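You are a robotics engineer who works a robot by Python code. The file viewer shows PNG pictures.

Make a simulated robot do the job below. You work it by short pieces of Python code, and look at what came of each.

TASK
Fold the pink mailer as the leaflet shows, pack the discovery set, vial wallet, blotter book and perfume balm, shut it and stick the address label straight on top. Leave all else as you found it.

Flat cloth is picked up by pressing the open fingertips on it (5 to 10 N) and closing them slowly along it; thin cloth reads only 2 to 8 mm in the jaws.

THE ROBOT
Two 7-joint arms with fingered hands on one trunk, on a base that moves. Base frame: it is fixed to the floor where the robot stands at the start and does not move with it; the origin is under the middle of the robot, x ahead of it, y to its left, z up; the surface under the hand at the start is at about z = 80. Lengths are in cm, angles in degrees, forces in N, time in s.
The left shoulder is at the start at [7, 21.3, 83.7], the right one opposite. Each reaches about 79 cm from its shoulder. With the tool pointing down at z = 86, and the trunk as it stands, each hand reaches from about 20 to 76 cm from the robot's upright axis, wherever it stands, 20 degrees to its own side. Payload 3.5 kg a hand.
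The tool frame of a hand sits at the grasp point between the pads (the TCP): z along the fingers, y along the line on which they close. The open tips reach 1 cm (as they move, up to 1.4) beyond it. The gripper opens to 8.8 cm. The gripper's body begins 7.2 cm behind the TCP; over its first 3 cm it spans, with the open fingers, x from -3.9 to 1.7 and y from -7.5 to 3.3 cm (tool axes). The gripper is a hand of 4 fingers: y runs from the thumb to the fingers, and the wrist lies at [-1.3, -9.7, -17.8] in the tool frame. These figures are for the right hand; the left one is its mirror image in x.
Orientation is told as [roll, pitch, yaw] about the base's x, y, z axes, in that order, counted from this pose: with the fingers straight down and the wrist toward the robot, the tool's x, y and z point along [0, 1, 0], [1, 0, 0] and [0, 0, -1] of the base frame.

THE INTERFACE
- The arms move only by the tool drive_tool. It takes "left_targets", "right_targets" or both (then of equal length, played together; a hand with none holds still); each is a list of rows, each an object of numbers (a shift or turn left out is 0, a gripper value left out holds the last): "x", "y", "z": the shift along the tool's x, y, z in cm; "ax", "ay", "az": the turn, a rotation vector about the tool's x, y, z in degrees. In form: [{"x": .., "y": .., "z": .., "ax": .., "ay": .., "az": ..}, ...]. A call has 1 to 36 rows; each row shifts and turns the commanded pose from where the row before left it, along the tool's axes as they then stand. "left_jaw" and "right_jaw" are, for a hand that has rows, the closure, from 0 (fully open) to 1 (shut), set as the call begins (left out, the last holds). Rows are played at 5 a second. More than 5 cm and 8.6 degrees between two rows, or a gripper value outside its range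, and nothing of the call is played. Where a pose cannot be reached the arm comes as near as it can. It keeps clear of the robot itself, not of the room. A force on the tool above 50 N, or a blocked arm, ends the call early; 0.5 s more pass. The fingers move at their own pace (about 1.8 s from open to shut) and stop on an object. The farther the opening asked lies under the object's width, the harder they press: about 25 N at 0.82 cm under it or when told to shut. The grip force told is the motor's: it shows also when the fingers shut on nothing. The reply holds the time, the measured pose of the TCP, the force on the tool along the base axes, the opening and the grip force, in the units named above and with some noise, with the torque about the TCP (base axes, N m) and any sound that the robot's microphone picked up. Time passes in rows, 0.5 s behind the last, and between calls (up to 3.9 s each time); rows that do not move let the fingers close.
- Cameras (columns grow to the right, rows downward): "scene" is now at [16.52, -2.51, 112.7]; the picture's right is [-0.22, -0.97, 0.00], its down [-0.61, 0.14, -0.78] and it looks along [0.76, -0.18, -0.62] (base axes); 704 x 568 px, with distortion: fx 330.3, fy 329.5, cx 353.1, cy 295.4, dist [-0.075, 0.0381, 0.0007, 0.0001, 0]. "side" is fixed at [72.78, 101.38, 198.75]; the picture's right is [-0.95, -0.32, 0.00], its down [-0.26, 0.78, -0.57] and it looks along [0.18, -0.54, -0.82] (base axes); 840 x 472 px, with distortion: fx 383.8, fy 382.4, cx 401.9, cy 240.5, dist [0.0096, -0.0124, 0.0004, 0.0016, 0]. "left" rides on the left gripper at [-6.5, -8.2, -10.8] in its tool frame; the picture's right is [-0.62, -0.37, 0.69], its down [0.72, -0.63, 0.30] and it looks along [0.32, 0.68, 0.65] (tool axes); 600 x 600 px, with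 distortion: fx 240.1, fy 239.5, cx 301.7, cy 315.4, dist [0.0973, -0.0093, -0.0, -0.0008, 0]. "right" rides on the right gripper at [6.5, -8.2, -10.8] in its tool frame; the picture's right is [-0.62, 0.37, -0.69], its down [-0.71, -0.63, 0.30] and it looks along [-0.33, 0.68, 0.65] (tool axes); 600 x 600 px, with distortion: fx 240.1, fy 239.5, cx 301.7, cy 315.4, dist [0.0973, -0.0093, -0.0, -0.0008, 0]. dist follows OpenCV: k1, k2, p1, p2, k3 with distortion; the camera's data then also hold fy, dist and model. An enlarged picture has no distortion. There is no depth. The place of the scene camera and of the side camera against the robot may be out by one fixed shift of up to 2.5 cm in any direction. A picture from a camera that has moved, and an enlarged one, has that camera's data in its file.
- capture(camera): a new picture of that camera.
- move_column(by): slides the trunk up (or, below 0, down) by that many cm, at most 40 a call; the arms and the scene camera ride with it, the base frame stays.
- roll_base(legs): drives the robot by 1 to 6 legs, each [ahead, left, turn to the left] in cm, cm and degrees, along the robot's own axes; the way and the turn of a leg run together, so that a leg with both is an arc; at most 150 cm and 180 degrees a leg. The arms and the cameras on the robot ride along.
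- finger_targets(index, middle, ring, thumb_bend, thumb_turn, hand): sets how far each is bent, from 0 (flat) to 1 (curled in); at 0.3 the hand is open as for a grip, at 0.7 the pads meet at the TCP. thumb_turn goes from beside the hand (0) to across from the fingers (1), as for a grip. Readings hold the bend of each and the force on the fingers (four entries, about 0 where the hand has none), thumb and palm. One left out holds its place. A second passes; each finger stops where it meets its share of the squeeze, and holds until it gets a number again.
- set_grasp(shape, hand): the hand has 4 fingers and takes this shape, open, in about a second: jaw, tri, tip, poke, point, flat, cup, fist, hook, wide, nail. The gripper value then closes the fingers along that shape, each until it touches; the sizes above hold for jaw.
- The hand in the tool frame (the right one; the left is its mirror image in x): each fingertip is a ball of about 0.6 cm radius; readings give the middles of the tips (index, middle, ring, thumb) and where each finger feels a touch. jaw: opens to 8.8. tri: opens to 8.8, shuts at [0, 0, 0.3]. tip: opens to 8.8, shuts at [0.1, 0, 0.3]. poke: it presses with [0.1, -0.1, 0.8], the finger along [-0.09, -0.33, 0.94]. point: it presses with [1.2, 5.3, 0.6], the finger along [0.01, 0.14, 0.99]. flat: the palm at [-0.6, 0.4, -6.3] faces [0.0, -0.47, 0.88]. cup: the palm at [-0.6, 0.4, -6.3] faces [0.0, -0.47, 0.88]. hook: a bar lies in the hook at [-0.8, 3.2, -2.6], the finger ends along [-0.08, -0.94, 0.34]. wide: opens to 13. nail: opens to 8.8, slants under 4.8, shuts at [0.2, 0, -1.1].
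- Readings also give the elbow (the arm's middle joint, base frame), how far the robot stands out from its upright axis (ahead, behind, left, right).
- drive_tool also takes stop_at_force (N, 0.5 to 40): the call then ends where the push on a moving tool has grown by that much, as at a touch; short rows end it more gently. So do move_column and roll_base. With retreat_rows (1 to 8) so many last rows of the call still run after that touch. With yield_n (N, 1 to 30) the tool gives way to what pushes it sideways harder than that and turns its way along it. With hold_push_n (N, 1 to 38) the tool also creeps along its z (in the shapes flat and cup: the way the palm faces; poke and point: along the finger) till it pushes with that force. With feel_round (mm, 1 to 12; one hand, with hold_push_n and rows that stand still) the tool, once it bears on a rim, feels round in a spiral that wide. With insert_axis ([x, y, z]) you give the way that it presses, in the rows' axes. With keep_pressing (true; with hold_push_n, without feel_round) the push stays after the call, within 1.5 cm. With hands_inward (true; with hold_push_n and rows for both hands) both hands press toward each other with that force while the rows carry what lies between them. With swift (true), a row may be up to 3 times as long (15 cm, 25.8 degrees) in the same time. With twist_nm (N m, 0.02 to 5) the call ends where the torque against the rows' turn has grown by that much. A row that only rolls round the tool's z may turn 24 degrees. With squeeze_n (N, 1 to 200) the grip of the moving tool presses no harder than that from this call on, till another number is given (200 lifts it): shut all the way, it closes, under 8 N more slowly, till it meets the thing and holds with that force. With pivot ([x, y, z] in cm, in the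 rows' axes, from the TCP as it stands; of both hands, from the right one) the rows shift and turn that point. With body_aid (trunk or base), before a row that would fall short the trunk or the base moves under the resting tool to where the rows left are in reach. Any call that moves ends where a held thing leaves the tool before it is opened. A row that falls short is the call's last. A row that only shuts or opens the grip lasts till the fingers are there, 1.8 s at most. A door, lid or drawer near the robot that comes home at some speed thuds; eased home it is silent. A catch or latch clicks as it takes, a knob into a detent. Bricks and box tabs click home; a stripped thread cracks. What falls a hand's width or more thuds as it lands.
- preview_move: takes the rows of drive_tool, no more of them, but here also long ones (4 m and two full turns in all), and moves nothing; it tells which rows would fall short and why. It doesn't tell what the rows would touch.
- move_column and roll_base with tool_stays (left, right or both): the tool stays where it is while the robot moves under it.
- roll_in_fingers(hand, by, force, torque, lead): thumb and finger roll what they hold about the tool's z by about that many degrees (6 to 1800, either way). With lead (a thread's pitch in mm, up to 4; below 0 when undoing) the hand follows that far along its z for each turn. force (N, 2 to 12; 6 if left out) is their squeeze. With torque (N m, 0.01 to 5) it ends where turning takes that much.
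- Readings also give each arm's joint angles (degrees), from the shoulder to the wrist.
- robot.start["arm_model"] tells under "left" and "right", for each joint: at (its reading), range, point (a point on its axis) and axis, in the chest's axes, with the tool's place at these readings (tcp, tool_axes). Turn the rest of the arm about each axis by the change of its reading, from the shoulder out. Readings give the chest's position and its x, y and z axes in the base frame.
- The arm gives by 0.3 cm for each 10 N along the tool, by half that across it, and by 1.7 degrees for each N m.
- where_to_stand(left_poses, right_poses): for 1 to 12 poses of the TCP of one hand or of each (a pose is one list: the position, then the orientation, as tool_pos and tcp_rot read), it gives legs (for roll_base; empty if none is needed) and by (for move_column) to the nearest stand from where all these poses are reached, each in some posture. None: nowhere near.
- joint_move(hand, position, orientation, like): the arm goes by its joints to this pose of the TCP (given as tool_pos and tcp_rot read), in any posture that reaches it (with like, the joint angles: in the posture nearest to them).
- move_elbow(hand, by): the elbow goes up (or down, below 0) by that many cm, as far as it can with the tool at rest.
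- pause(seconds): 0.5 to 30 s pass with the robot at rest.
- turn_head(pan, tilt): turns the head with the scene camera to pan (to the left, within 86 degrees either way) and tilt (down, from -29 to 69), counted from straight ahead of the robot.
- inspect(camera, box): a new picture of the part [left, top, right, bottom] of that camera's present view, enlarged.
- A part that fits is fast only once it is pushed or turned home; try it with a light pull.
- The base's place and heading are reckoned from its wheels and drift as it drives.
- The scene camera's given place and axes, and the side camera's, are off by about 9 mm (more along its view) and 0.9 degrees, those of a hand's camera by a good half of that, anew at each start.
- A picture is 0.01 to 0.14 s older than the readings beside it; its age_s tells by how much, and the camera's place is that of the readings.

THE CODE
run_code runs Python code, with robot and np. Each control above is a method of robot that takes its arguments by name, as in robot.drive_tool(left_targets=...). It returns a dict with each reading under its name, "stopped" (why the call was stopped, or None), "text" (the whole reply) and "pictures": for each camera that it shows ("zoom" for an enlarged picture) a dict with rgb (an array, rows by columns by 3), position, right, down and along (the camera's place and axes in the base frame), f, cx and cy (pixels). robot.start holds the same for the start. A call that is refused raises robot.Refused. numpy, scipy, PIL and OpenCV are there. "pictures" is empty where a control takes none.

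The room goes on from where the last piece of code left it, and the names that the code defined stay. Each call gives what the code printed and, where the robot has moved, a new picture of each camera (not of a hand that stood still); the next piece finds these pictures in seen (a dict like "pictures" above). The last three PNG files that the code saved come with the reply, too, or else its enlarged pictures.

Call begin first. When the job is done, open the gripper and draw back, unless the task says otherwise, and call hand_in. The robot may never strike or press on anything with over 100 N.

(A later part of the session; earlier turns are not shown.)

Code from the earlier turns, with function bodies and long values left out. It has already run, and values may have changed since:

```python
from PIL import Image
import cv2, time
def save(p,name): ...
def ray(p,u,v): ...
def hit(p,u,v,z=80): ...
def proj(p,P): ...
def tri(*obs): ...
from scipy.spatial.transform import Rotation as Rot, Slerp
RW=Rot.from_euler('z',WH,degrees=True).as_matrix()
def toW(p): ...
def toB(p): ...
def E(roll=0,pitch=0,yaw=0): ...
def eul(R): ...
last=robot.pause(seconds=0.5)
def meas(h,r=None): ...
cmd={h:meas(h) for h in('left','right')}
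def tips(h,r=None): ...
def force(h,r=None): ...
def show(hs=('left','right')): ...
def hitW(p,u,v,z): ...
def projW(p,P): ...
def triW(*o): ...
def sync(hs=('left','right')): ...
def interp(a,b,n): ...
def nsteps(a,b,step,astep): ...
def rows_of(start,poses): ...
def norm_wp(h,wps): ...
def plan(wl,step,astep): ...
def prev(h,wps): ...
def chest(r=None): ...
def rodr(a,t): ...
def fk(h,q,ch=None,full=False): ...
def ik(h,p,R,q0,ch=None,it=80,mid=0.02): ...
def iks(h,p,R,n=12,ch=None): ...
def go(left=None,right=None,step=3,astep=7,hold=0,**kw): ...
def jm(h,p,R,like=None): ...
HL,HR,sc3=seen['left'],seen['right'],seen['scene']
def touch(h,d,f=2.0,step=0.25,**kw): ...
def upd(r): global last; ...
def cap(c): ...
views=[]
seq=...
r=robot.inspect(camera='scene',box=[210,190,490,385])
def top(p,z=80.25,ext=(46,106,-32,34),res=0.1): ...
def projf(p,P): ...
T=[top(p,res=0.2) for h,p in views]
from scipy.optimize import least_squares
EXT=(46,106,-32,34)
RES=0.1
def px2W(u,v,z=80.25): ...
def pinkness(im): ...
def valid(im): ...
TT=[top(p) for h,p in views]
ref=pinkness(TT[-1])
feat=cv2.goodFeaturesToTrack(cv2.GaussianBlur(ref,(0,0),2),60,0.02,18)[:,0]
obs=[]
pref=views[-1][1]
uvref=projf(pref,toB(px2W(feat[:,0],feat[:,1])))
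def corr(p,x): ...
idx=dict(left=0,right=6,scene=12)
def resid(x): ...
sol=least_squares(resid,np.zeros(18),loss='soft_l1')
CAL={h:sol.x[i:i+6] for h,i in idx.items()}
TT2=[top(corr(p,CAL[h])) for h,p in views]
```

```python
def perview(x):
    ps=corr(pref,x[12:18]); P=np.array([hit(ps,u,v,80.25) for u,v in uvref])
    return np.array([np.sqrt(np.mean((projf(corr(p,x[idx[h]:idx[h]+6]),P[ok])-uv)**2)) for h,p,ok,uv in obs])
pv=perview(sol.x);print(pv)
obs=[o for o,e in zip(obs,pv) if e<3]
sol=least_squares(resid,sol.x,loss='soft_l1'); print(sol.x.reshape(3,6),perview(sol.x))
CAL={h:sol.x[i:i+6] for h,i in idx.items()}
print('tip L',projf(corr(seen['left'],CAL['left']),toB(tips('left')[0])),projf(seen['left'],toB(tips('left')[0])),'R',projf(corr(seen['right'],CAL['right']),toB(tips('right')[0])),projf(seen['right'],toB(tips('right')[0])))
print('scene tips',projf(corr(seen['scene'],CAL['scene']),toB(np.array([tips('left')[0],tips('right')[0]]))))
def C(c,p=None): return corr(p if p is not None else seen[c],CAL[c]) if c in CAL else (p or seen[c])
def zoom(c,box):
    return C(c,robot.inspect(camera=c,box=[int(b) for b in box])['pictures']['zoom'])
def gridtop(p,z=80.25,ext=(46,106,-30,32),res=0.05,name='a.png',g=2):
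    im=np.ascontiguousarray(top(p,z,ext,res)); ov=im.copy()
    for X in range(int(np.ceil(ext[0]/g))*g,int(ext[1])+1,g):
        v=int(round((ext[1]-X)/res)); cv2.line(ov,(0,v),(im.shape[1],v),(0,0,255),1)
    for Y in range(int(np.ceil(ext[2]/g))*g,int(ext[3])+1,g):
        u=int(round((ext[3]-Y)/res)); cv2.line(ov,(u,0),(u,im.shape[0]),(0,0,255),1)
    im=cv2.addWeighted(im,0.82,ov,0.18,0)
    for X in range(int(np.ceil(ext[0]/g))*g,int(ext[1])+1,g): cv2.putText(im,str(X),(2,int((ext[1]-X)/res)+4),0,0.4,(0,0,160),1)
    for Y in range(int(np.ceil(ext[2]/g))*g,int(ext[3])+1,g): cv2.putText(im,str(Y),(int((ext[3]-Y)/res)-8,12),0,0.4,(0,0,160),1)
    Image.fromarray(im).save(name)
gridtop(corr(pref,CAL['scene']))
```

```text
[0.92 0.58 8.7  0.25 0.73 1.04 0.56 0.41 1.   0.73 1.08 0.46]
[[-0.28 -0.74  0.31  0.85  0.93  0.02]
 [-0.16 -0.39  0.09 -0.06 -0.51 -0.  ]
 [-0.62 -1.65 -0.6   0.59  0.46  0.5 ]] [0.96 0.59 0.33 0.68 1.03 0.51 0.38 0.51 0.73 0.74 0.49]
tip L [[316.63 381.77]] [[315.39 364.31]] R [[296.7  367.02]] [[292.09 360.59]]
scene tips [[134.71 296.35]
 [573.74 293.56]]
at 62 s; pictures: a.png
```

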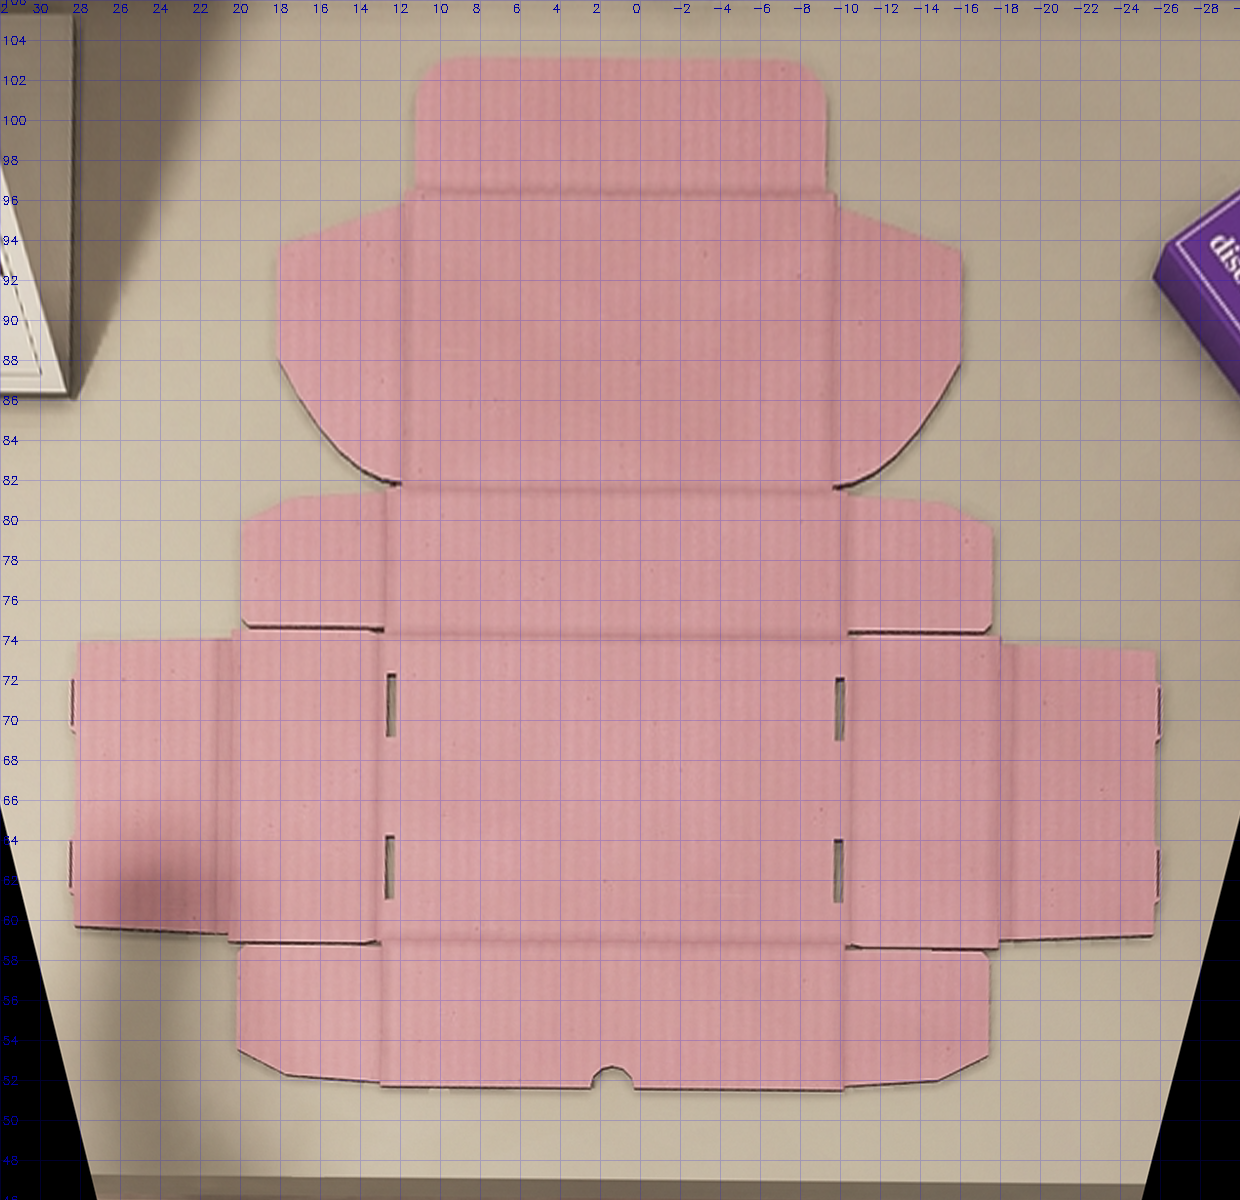

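```python
upd(robot.set_grasp(shape='nail',hand='right'))
go(left=[([58,16,90],E(0,0,-60))],right=[([60,-4,90],E(0,0,0))])
def jaw(h,v,n=1,**kw):
    r=upd(robot.drive_tool(**{h+'_targets':[{}]*n,h+'_jaw':float(v)},**kw)); return r
ims=[]
def zoomat(c,P,half):
    u,v=projf(C(c,cap(c)),toB(P))[0]; H,W=seen[c]['rgb'].shape[:2]
    u=min(max(u,half),W-half);v=min(max(v,half),H-half)
    return zoom(c,[u-half,v-half,u+half,v+half])
for v in(0,0.45,0.6,0.8,1.0):
    jaw('right',v,2); print(v,last['right_opening'],last['right_bend'],last['right_fingertips'])
    if v in(0,0.6,1.0): ims.append(zoomat('left',meas('right')[0]+[0,0,2],70)['rgb'])
Image.fromarray(np.hstack(ims)).save('a.png')
```

```text
0 8.58 [0.31, 0.93, 0.95, 0.3, 0.97] [[0.04, 4.79, 0.17], [-0.78, -0.32, -3.97], [-2.1, -0.57, -4.58], [-0.02, -4.95, 0.05]]
0.45 4.85 [0.54, 0.93, 0.95, 0.38, 1.0] [[-0.02, 2.95, -1.1], [-0.71, -0.34, -4.0], [-2.1, -0.57, -4.58], [0.01, -3.1, -1.07]]
0.6 3.62 [0.63, 0.93, 0.95, 0.42, 1.0] [[0.06, 2.36, -1.14], [-0.81, -0.32, -4.03], [-2.14, -0.62, -4.69], [0.14, -2.4, -1.13]]
0.8 1.73 [0.72, 0.93, 0.95, 0.5, 1.0] [[0.19, 1.42, -1.08], [-0.7, -0.35, -3.98], [-2.14, -0.62, -4.69], [0.2, -1.43, -1.27]]
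1.0 0.0 [0.77, 0.95, 0.96, 0.55, 1.0] [[0.31, 0.21, -1.12], [-0.7, -0.35, -4.2], [-2.09, -0.57, -4.71], [0.06, -0.49, -1.22]]
at 74 s; pictures: scene, right, left, side, a.png
```

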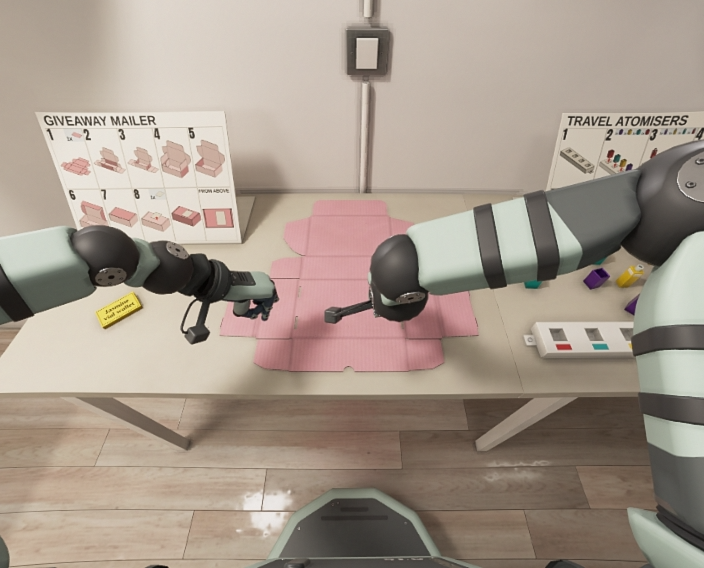

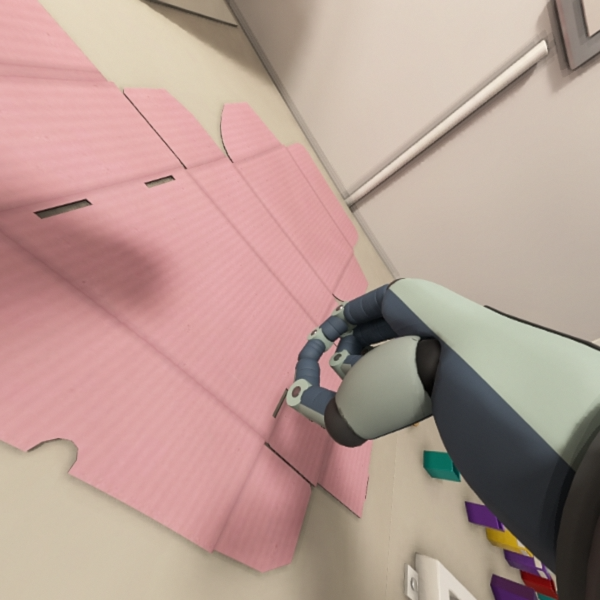

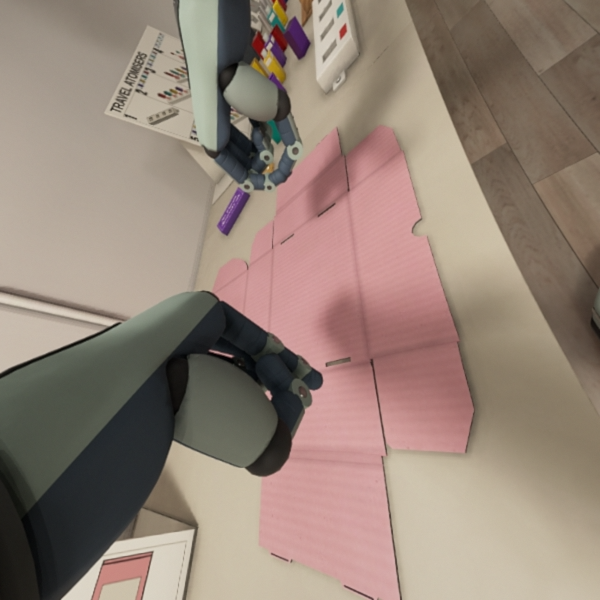

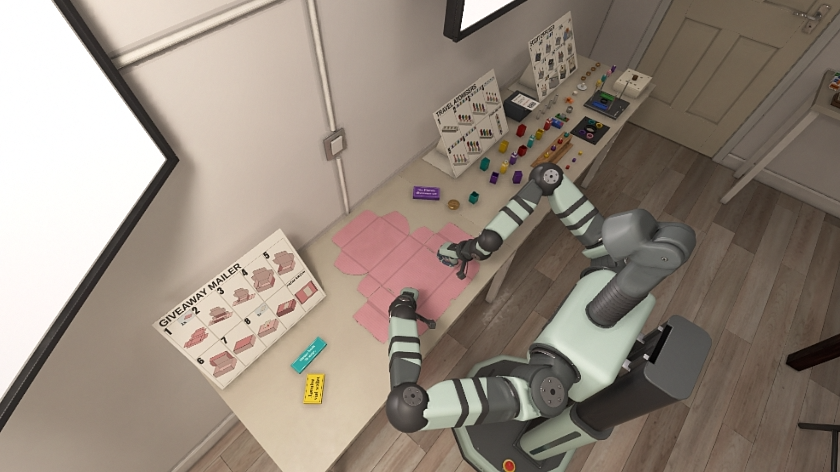

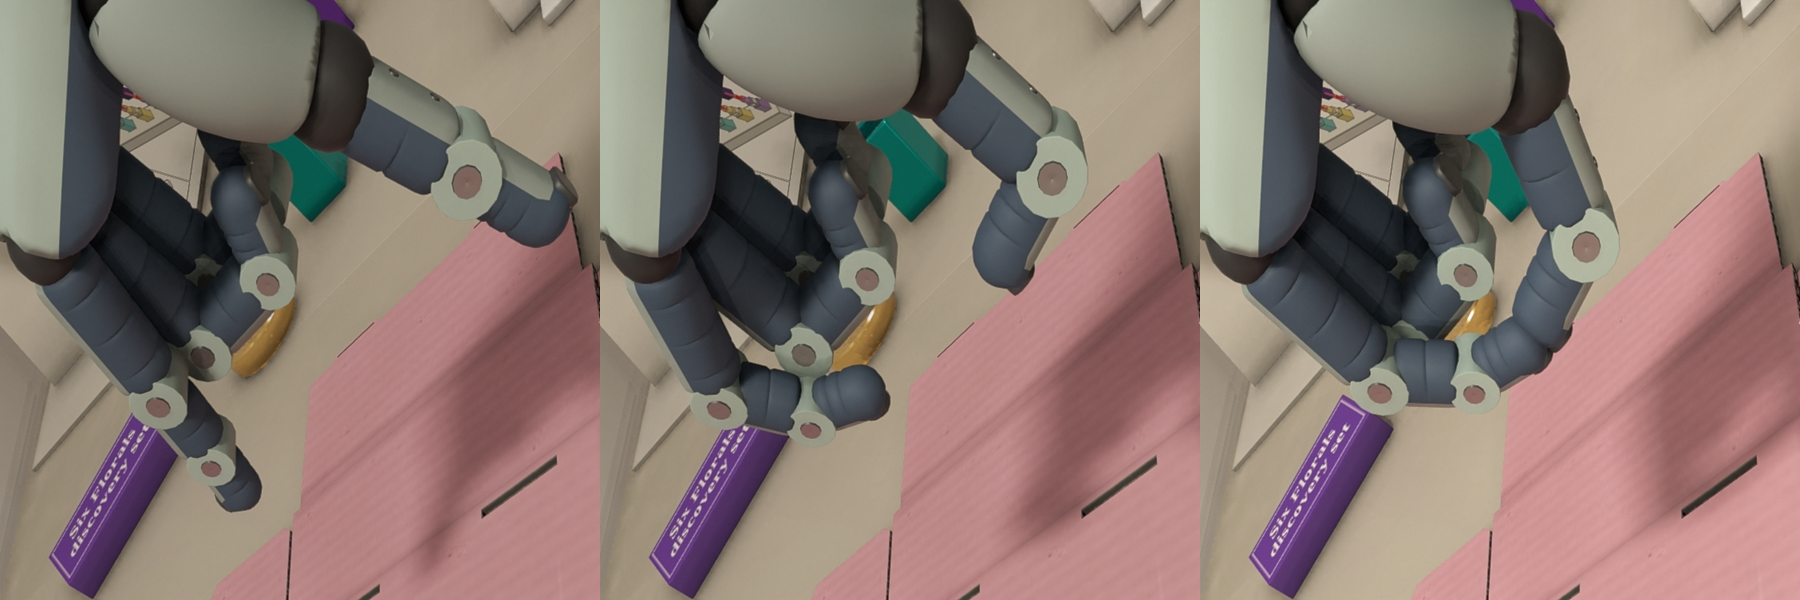

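```python
def tipT(h,i): return np.array(last[h+'_fingertips'][i])
def at(h,i,P,R,t=None): 
    t=tipT(h,i) if t is None else np.array(t); return (np.array(P,float)-R@t,R)
def mf(h,s=0.5):
    upd(robot.pause(seconds=s)); return (np.array(last[h+'_mean force'])@RW).round(2)
jaw('right',0.45,2)
Rr=E(0,-6,0)
go(left=[([66,8,86],E(0,0,-75)),([66,8,81.6],E(0,0,-75))],right=[at('right',3,[49.8,-4,85],Rr),at('right',3,[49.8,-4,81.4],Rr)])
touch('left',[0,0,-1.5],f=7); print(mf('left'))
touch('right',[0,0,-1.5],f=2); print(mf('right')); show(); print(tips('right'))
save(zoomat('left',tips('right')[3],50),'a.png')
```

```text
STOPPED: stopped in row 6 (left hand): the force on the tool changed by as much as was asked; the c
[-0.44  1.53  4.3 ]
STOPPED: stopped in row 4 (right hand): the force on the tool changed by as much as was asked; the 
[ 0.1  -0.45  0.97]
left p [65.97  8.11 81.16] rpy [  0.2   0.2 -75. ] F [ 0.3 -0.4  1.5] open 0.0 ff [1.0, 0.0, 0.1, 0.0, 0.0, 0.0]
right p [52.83 -4.04 80.  ] rpy [-0.2 -5.8  0. ] F [-0.6 -0.   1.1] open 4.8 ff [0.0, 0.0, 0.1, 0.1, 0.7, 0.0]
[[55.78 -4.01 81.26]
 [52.17 -4.74 84.01]
 [51.79 -6.07 84.67]
 [49.65 -4.04 80.81]]
at 81 s; pictures: scene, right, left, side, a.png
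```

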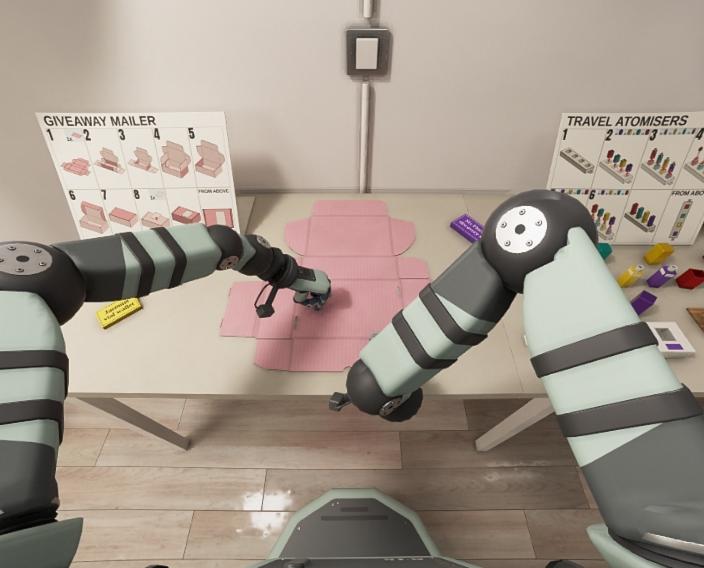

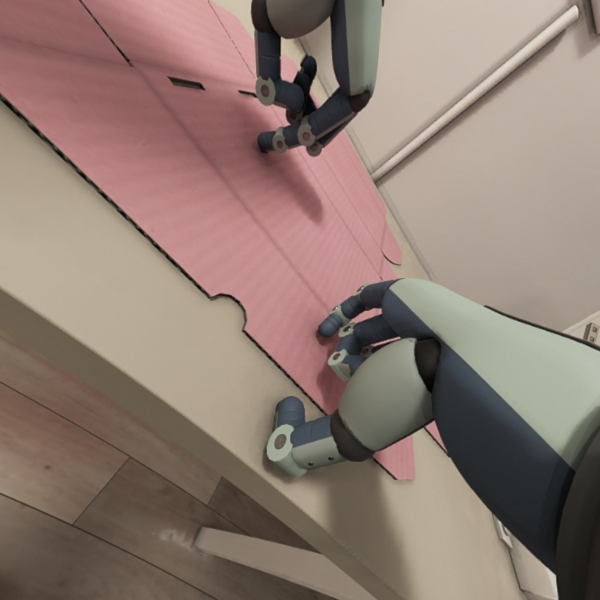

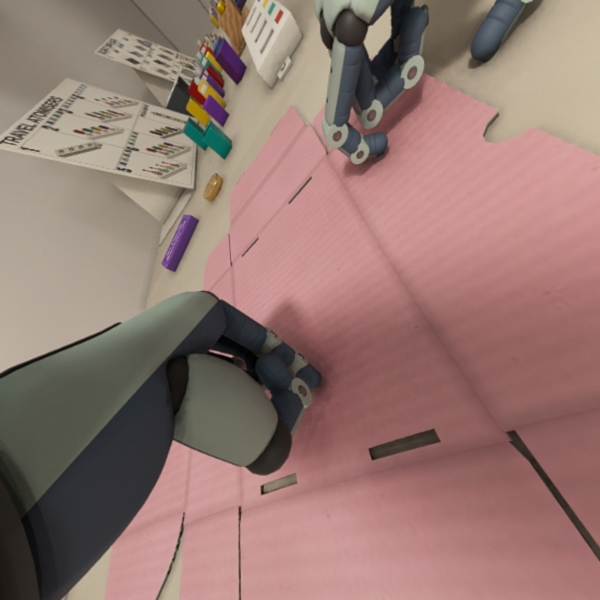

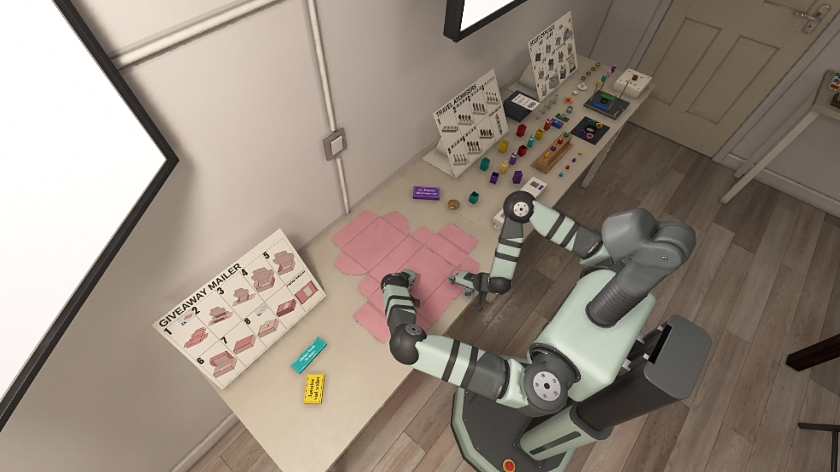

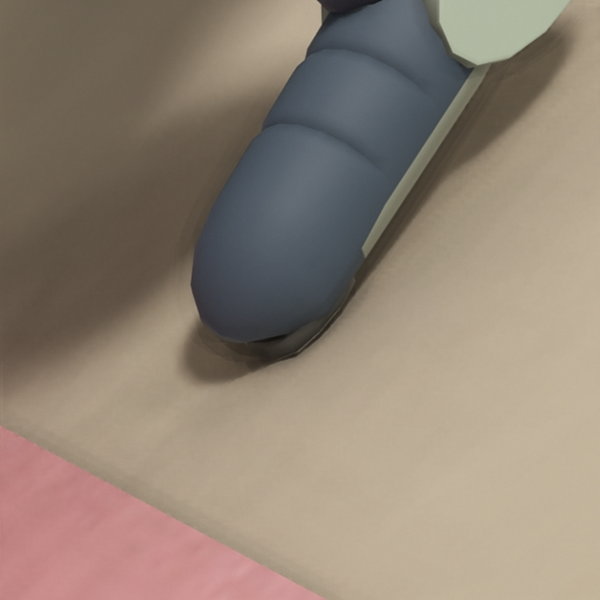

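```python
def press(h,f,n=6,**kw):
    r=upd(robot.drive_tool(**{h+'_targets':[{}]*n},hold_push_n=f,keep_pressing=True,**kw)); sync(h); return r
def rel(h,d,**kw): return go(**{h:[cmd[h][0]+np.array(d,float)]},**kw)
press('left',10); show('left'); print(tips('left')[0])
rel('right',[0,0,-0.12],hold=2); print(force('right'),tips('right')[3])
for i in range(6):
    rel('right',[0.4,0,0],step=0.2,hold=2); print(force('right').round(1),force('left').round(1),tips('right')[3],last['right_finger forces'])
save(zoomat('left',tips('right')[3],50),'a.png')
```

```text
left p [66.03  8.08 81.14] rpy [  0.3  -0.2 -75.1] F [-1.4 -3.3  9.9] open 0.0 ff [8.5, 0.0, 0.0, 0.1, 0.0, 0.1]
[65.86  8.13 80.96]
[-0.98  1.33  2.9 ] [49.65 -3.93 80.8 ]
[-1.7 -0.8  4.9] [ 0.7 -1.8  9.5] [49.94 -3.94 80.71] [0.0, 0.0, 0.0, 0.0, 4.0, 0.0]
[-0.2  0.4  3.1] [-1.6 -1.2  9.8] [50.55 -3.97 80.84] [0.1, 0.1, 0.0, 0.0, 3.1, 0.0]
[-1.1 -0.5  3.8] [-2.3 -0.9 10.4] [50.77 -4.   80.65] [0.0, 0.1, 0.1, 0.0, 2.9, 0.1]
[-2.8  0.7  4.3] [ 0.6 -1.2  8.6] [51.05 -3.95 80.72] [0.1, 0.0, 0.0, 0.0, 5.9, 0.1]
[-4.7 -0.6  4.6] [ 2.  -0.1  9. ] [51.52 -4.19 80.94] [0.0, 0.0, 0.1, 0.0, 6.7, 0.0]
[-4.7 -0.7  5.2] [ 3.3 -1.1 10.3] [51.88 -4.15 80.86] [0.0, 0.0, 0.0, 0.0, 7.4, 0.0]
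at 92 s; pictures: scene, right, left, side, a.png
```

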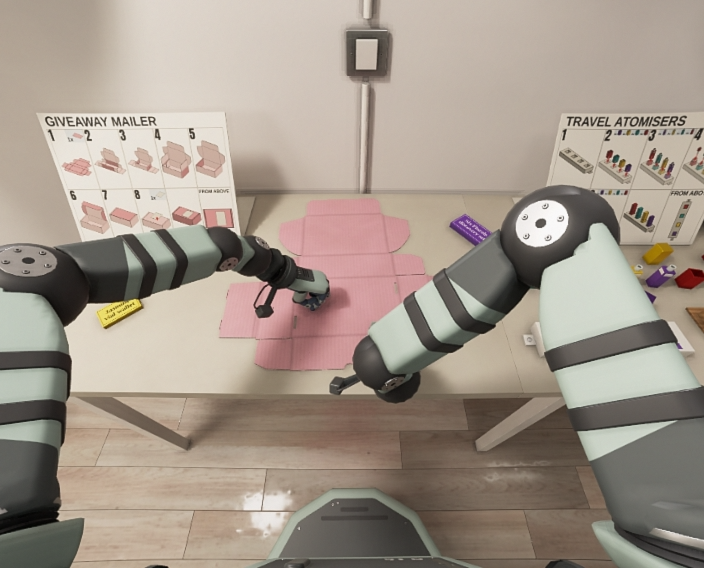

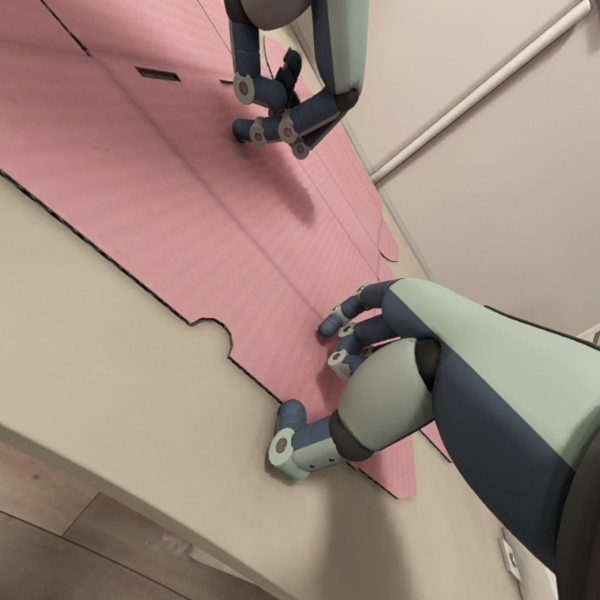

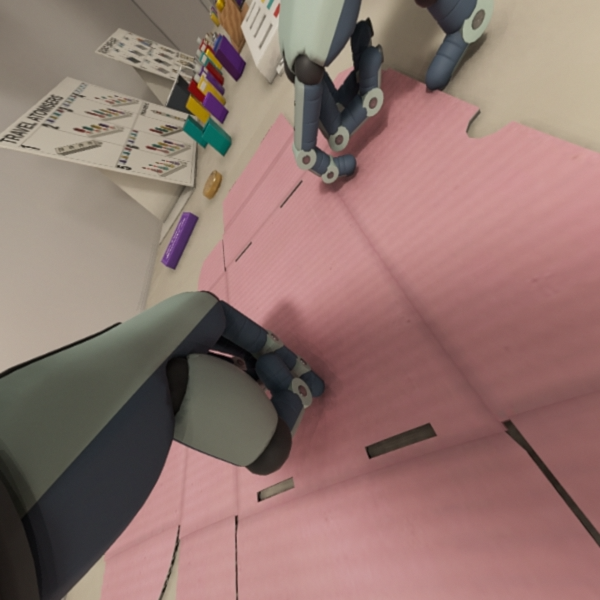

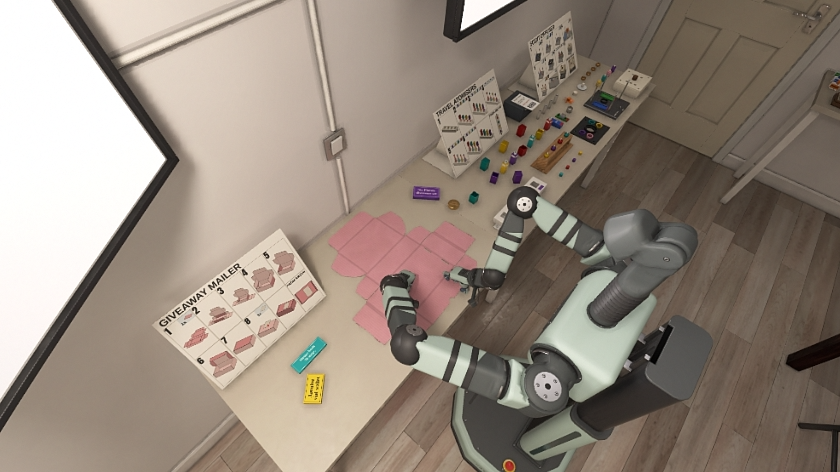

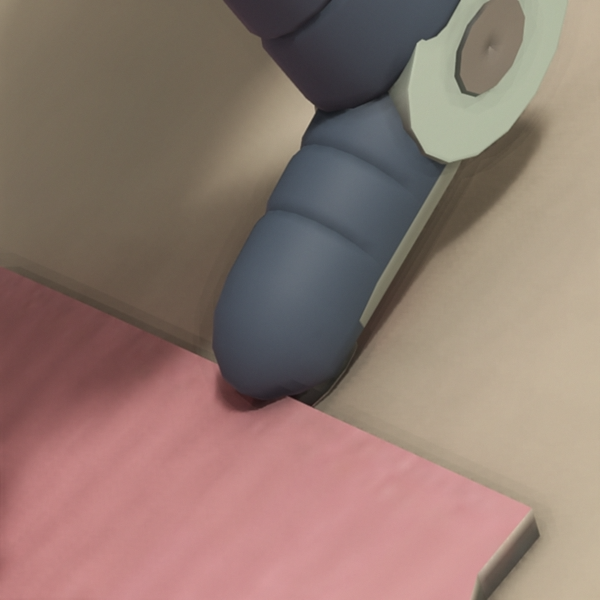

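```python
for i in range(4):
    rel('right',[0.12,0,0.4],step=0.15,hold=1); print(force('right').round(1),force('left').round(1),tips('right')[3],last['right_finger forces'])
save(zoomat('left',tips('right')[3],70),'a.png')
```

```text
[-3.  -0.8 -1. ] [ 2.5  0.9 11.1] [52.14 -4.3  80.91] [0.0, 0.0, 0.1, 0.0, 3.2, 0.0]
[ 0.5 -0.7  0. ] [ 2.   1.2 11.2] [52.29 -3.98 81.34] [0.0, 0.0, 0.0, 0.0, 0.0, 0.0]
[-0.2  0.1  0.1] [ 2.2  0.6 11.4] [52.41 -4.04 81.77] [0.1, 0.0, 0.0, 0.0, 0.0, 0.0]
[ 0.2 -0.1 -0.1] [ 1.6  1.3 10.5] [52.53 -3.89 82.19] [0.0, 0.0, 0.0, 0.0, 0.0, 0.0]
at 96 s; pictures: scene, right, side, a.png
```

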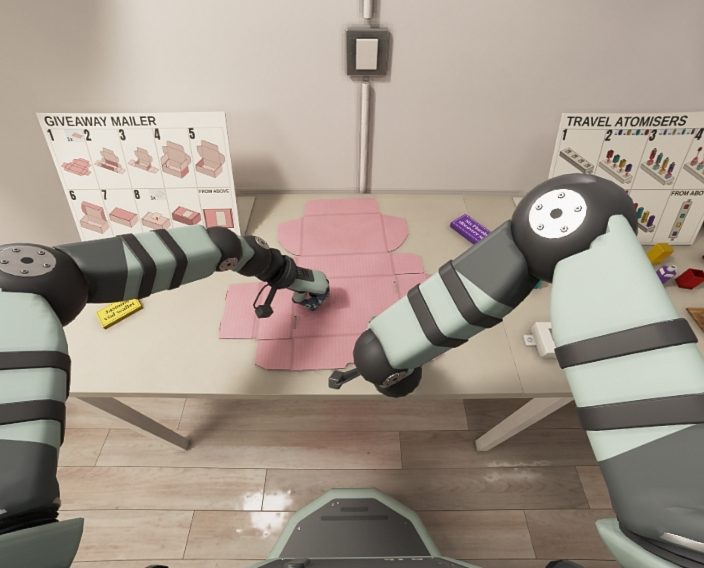

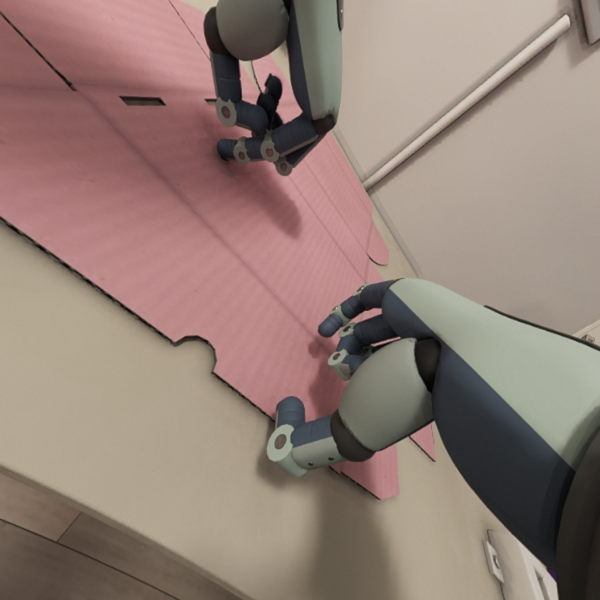

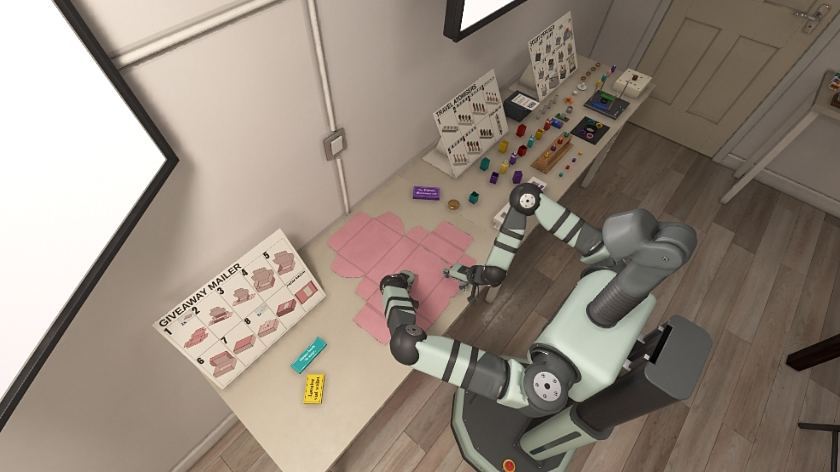

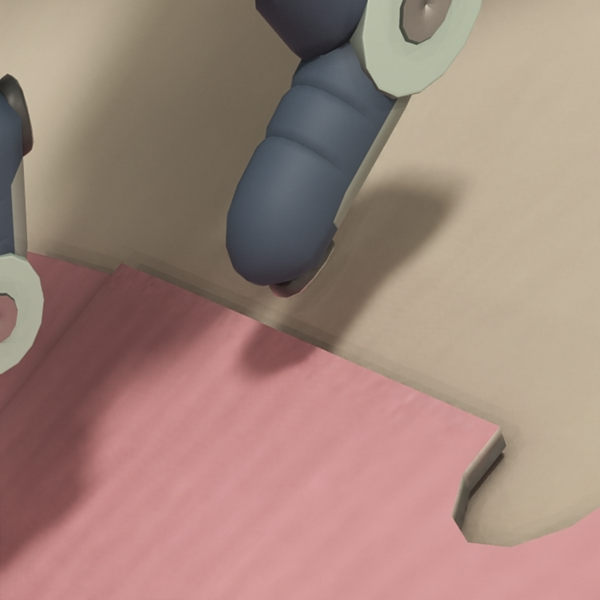

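```python
A_,B_=7.65,11.8
def Tm(R=np.eye(3),t=(0,0,0)):
    M=np.eye(4);M[:3,:3]=R;M[:3,3]=t;return M
def hinge(pt,ax,deg):
    R=rodr(np.array(ax,float),np.radians(deg)); pt=np.array([pt[0],pt[1],0.]); return Tm(R,pt-R@pt)
# name: parent, hinge point, axis, polygon in flat coordinates
PAN={'base':(None,None,None,[(-A_,-B_),(-A_,B_),(A_,B_),(A_,-B_)]),
'front':('base',(-A_,0),(0,1,0),[(-A_,-11.55),(-14.95,-11.55),(-14.95,-1.05),(-13.95,0),(-14.95,1.05),(-14.95,11.55),(-A_,11.55)]),
'back':('base',(A_,0),(0,-1,0),[(A_,-11.55),(15.0,-11.55),(15.0,11.55),(A_,11.55)]),
'lid':('back',(15.0,0),(0,-1,0),[(15.0,-10.75),(29.85,-10.75),(29.85,10.75),(15.0,10.75)]),
'tuck':('lid',(29.85,0),(0,-1,0),[(29.85,-10.3),(35.3,-10.3),(36.55,-9),(36.55,9),(35.3,10.3),(29.85,10.3)])}
for s,n in((1,'L'),(-1,'R')):
    m=lambda L:[(u,v*s) for u,v in L]
    PAN['fe'+n]=('front',(0,11.55*s),(s,0,0),m([(-7.95,11.55),(-7.95,18.75),(-13.15,18.75),(-14.45,16.3),(-14.75,11.55)]))
    PAN['be'+n]=('back',(0,11.55*s),(s,0,0),m([(7.95,11.55),(7.95,18.75),(13.3,18.75),(14.5,16.3),(14.8,11.55)]))
    PAN['side'+n]=('base',(0,B_*s),(s,0,0),m([(-7.8,B_),(-7.8,19.25),(7.8,19.25),(7.8,B_)]))
    PAN['br'+n]=('side'+n,(0,19.25*s),(s,0,0),m([(-7.4,19.25),(-7.4,19.95),(7.4,19.95),(7.4,19.25)]))
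    PAN['in'+n]=('br'+n,(0,19.95*s),(s,0,0),m([(-7.4,19.95),(-7.12,27),(-5.4,27),(-5.2,27.3),(-2.8,27.3),(-2.6,27),(2.6,27),(2.8,27.3),(5.2,27.3),(5.4,27),(7.12,27),(7.4,19.95)]))
    PAN['dust'+n]=('lid',(0,10.75*s),(s,0,0),m([(15.15,10.75),(15.5,12.3),(16.7,13.9),(18.6,15.5),(21.3,17.1),(27,17.1),(29.2,10.75)]))
BX=dict(x=66.55,y=1.25,th=-0.55)
def frames(st):
    F={'base':Tm(Rot.from_euler('z',st['th'],degrees=True).as_matrix(),(st['x'],st['y'],80.2))}
    for k,(par,pt,ax,poly) in PAN.items():
        if par: F[k]=F[par]@hinge(pt,ax,st.get(k,0))
    return F
def bp(pan,u,v,w=0,st=None,**over):
    st={**(st or BX),**over}; return (frames(st)[pan]@np.array([u,v,w,1]))[:3]
def bw(u,v,z):
    p=bp('base',u,v); p[2]=z; return p
def tob(P):
    q=np.linalg.inv(frames(BX)['base'])@np.r_[P,1]; return np.array([q[0],q[1],P[2]])
def EB(r=0,p=0,y=0): return Rot.from_euler('z',BX['th'],degrees=True).as_matrix()@E(r,p,y)
def overlay(p,st=None,name=None,col=(0,0,255),sc=1):
    st=st or BX; im=np.ascontiguousarray(p['rgb']).copy(); F=frames(st)
    if sc!=1: im=cv2.resize(im,None,fx=sc,fy=sc,interpolation=cv2.INTER_CUBIC)
    polys=[(k,v[3]) for k,v in PAN.items()]+[('base',[(a*2.5,b*11),(a*5.6,b*11),(a*5.6,b*11.45),(a*2.5,b*11.45)]) for a in(1,-1) for b in(1,-1)]
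    for k,poly in polys:
        Q=np.array([(F[k]@np.array([u,v,0,1]))[:3] for u,v in poly+poly[:1]])
        Q=np.vstack([np.linspace(Q[i],Q[i+1],8) for i in range(len(Q)-1)])
        uv=projf(p,toB(Q))
        for i in range(len(uv)-1):
            if uv[i,0]>-900 and uv[i+1,0]>-900: cv2.line(im,tuple((((uv[i]+.5)*sc-.5)*16).astype(int).tolist()),tuple((((uv[i+1]+.5)*sc-.5)*16).astype(int).tolist()),col,1,cv2.LINE_AA,4)
    if name: Image.fromarray(im).save(name)
    return im
def fit(ob,free):
    def f(x):
        st={**BX,**dict(zip(free,x))}
        return np.concatenate([(projf(p,toB(bp(pan,u,v,st=st)))[0]-uv)/p['f']*np.linalg.norm(toB(bp(pan,u,v,st=st))-p['position']) for p,pan,u,v,uv in ob])
    s=least_squares(f,[BX.get(k,0)+0.01 for k in free]); BX.update({k:round(float(x),2) for k,x in zip(free,s.x)}); print({k:BX[k] for k in free},'res',s.fun.round(2))
go(left=[cmd['left'][0]+[0,0,5]],right=[cmd['right'][0]+[-3,0,3]])
upd(robot.set_grasp(shape='jaw',hand='left'))
go(left=[([68,2,84],E(0,0,-85))])
pl=C('left',cap('left')); pr=C('right',cap('right')); 
Image.fromarray(np.hstack([overlay(pl),overlay(pr)])).save('a.png')
```

```text
off left [-0.18  0.3  -1.03] 0.4
  off left [ 0.05  0.48 -1.23] 0.2
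at 100 s; pictures: scene, right, left, side, a.png
```

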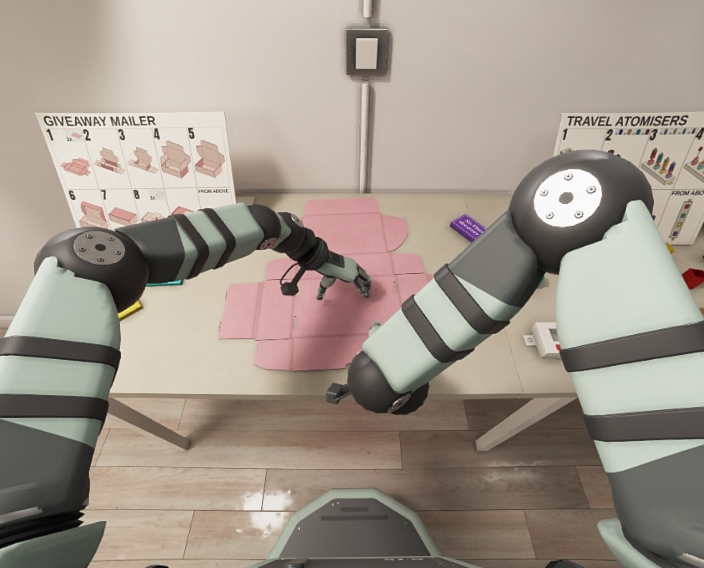

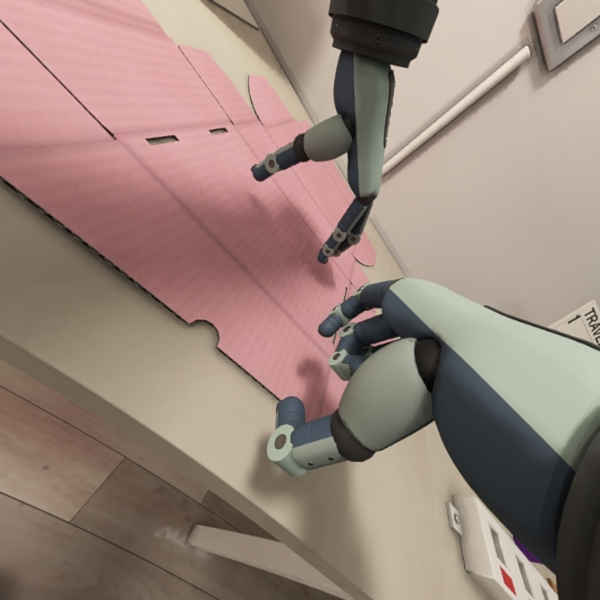

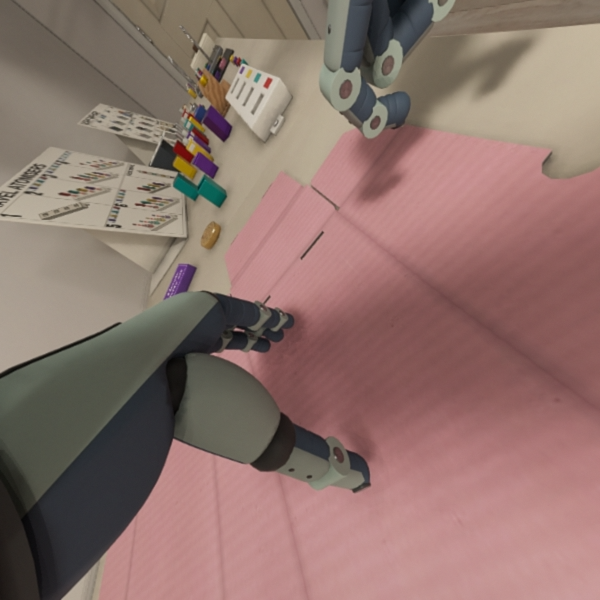

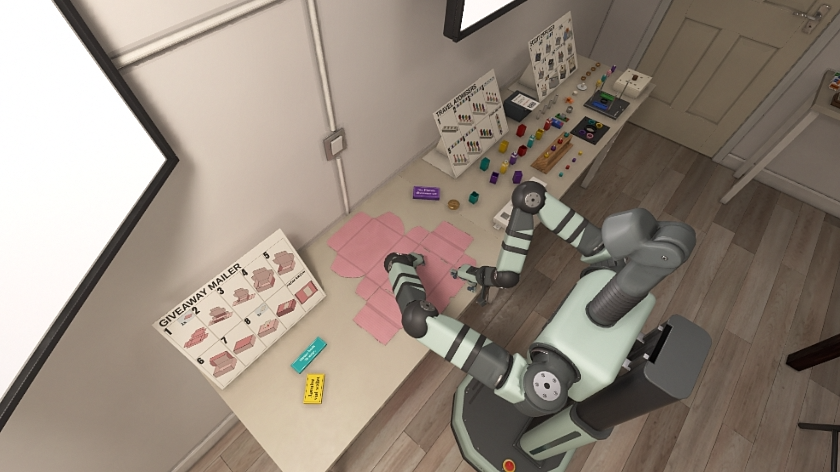

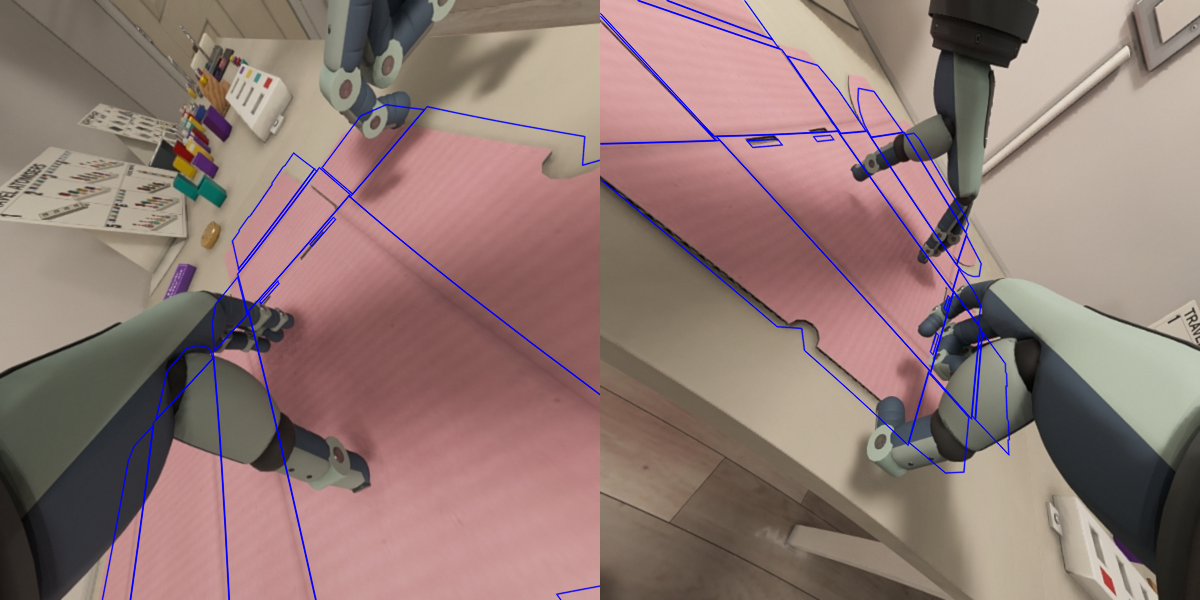

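```python
fit([(pr,'base',-4.05,11.22,(162,139)),(pr,'base',4.05,11.22,(218,130)),(pl,'base',-4.05,-11.22,(312,245)),(pr,'front',-14.95,-1.05,(217,347)),(pl,'front',-14.95,-1.05,(550,150))],['x','y','th'])
def free(h,P,R=None,**kw):
    "move in free air, then remove any left-over offset of the commanded pose"
    go(**{h:[(P,R)]},**kw); want=cmd[h]
    if np.linalg.norm(meas(h)[0]-want[0])>0.25: sync(h); go(**{h:[want]})
sync()
Rr=EB(0,2,0)
upd(robot.finger_targets(index=0.0,hand='right')); print(last['right_fingertips'])
go(left=[(bw(3,0,81.7),EB(0,0,-88))],right=[at('right',3,bw(-16.3,-2.6,82),Rr)])
press('left',15,8); show('left'); print(tips('left'))
touch('right',[0,0,-1.6],f=2); rel('right',[0,0,-0.1]); show('right'); print(tips('right'))
```

```text
{'x': 67.22, 'y': 1.74, 'th': 3.38} res [ 0.03  0.12 -0.08  0.01  0.03  0.03  0.04  0.    0.07  0.09]
[[0.86, 6.74, -1.32], [-0.71, -0.25, -4.05], [-2.05, -0.56, -4.74], [0.01, -3.0, -1.06]]
left p [70.25  1.89 81.09] rpy [  0.6  -1.3 -84.8] F [-1.9  3.  14.7] open 8.05 ff [0.0, 15.0, 0.1, 0.0, 0.4, 0.1]
[[70.23 -3.14 80.97]
 [71.68 -2.96 80.85]
 [73.01 -2.89 81.1 ]
 [69.77  6.88 80.85]]
STOPPED: stopped in row 7 (right hand): the force on the tool changed by as much as was asked; the 
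right p [54.29 -1.58 79.43] rpy [-0.2  1.7  3.5] F [ 0.  -0.1  2.6] open 9.64 ff [0.0, 0.1, 0.1, 0.0, 2.1, 0.1]
[[62.38 -0.06 81.23]
 [54.2  -2.28 83.49]
 [53.99 -3.63 84.19]
 [51.32 -1.74 80.58]]
at 109 s; pictures: scene, right, left, side
```

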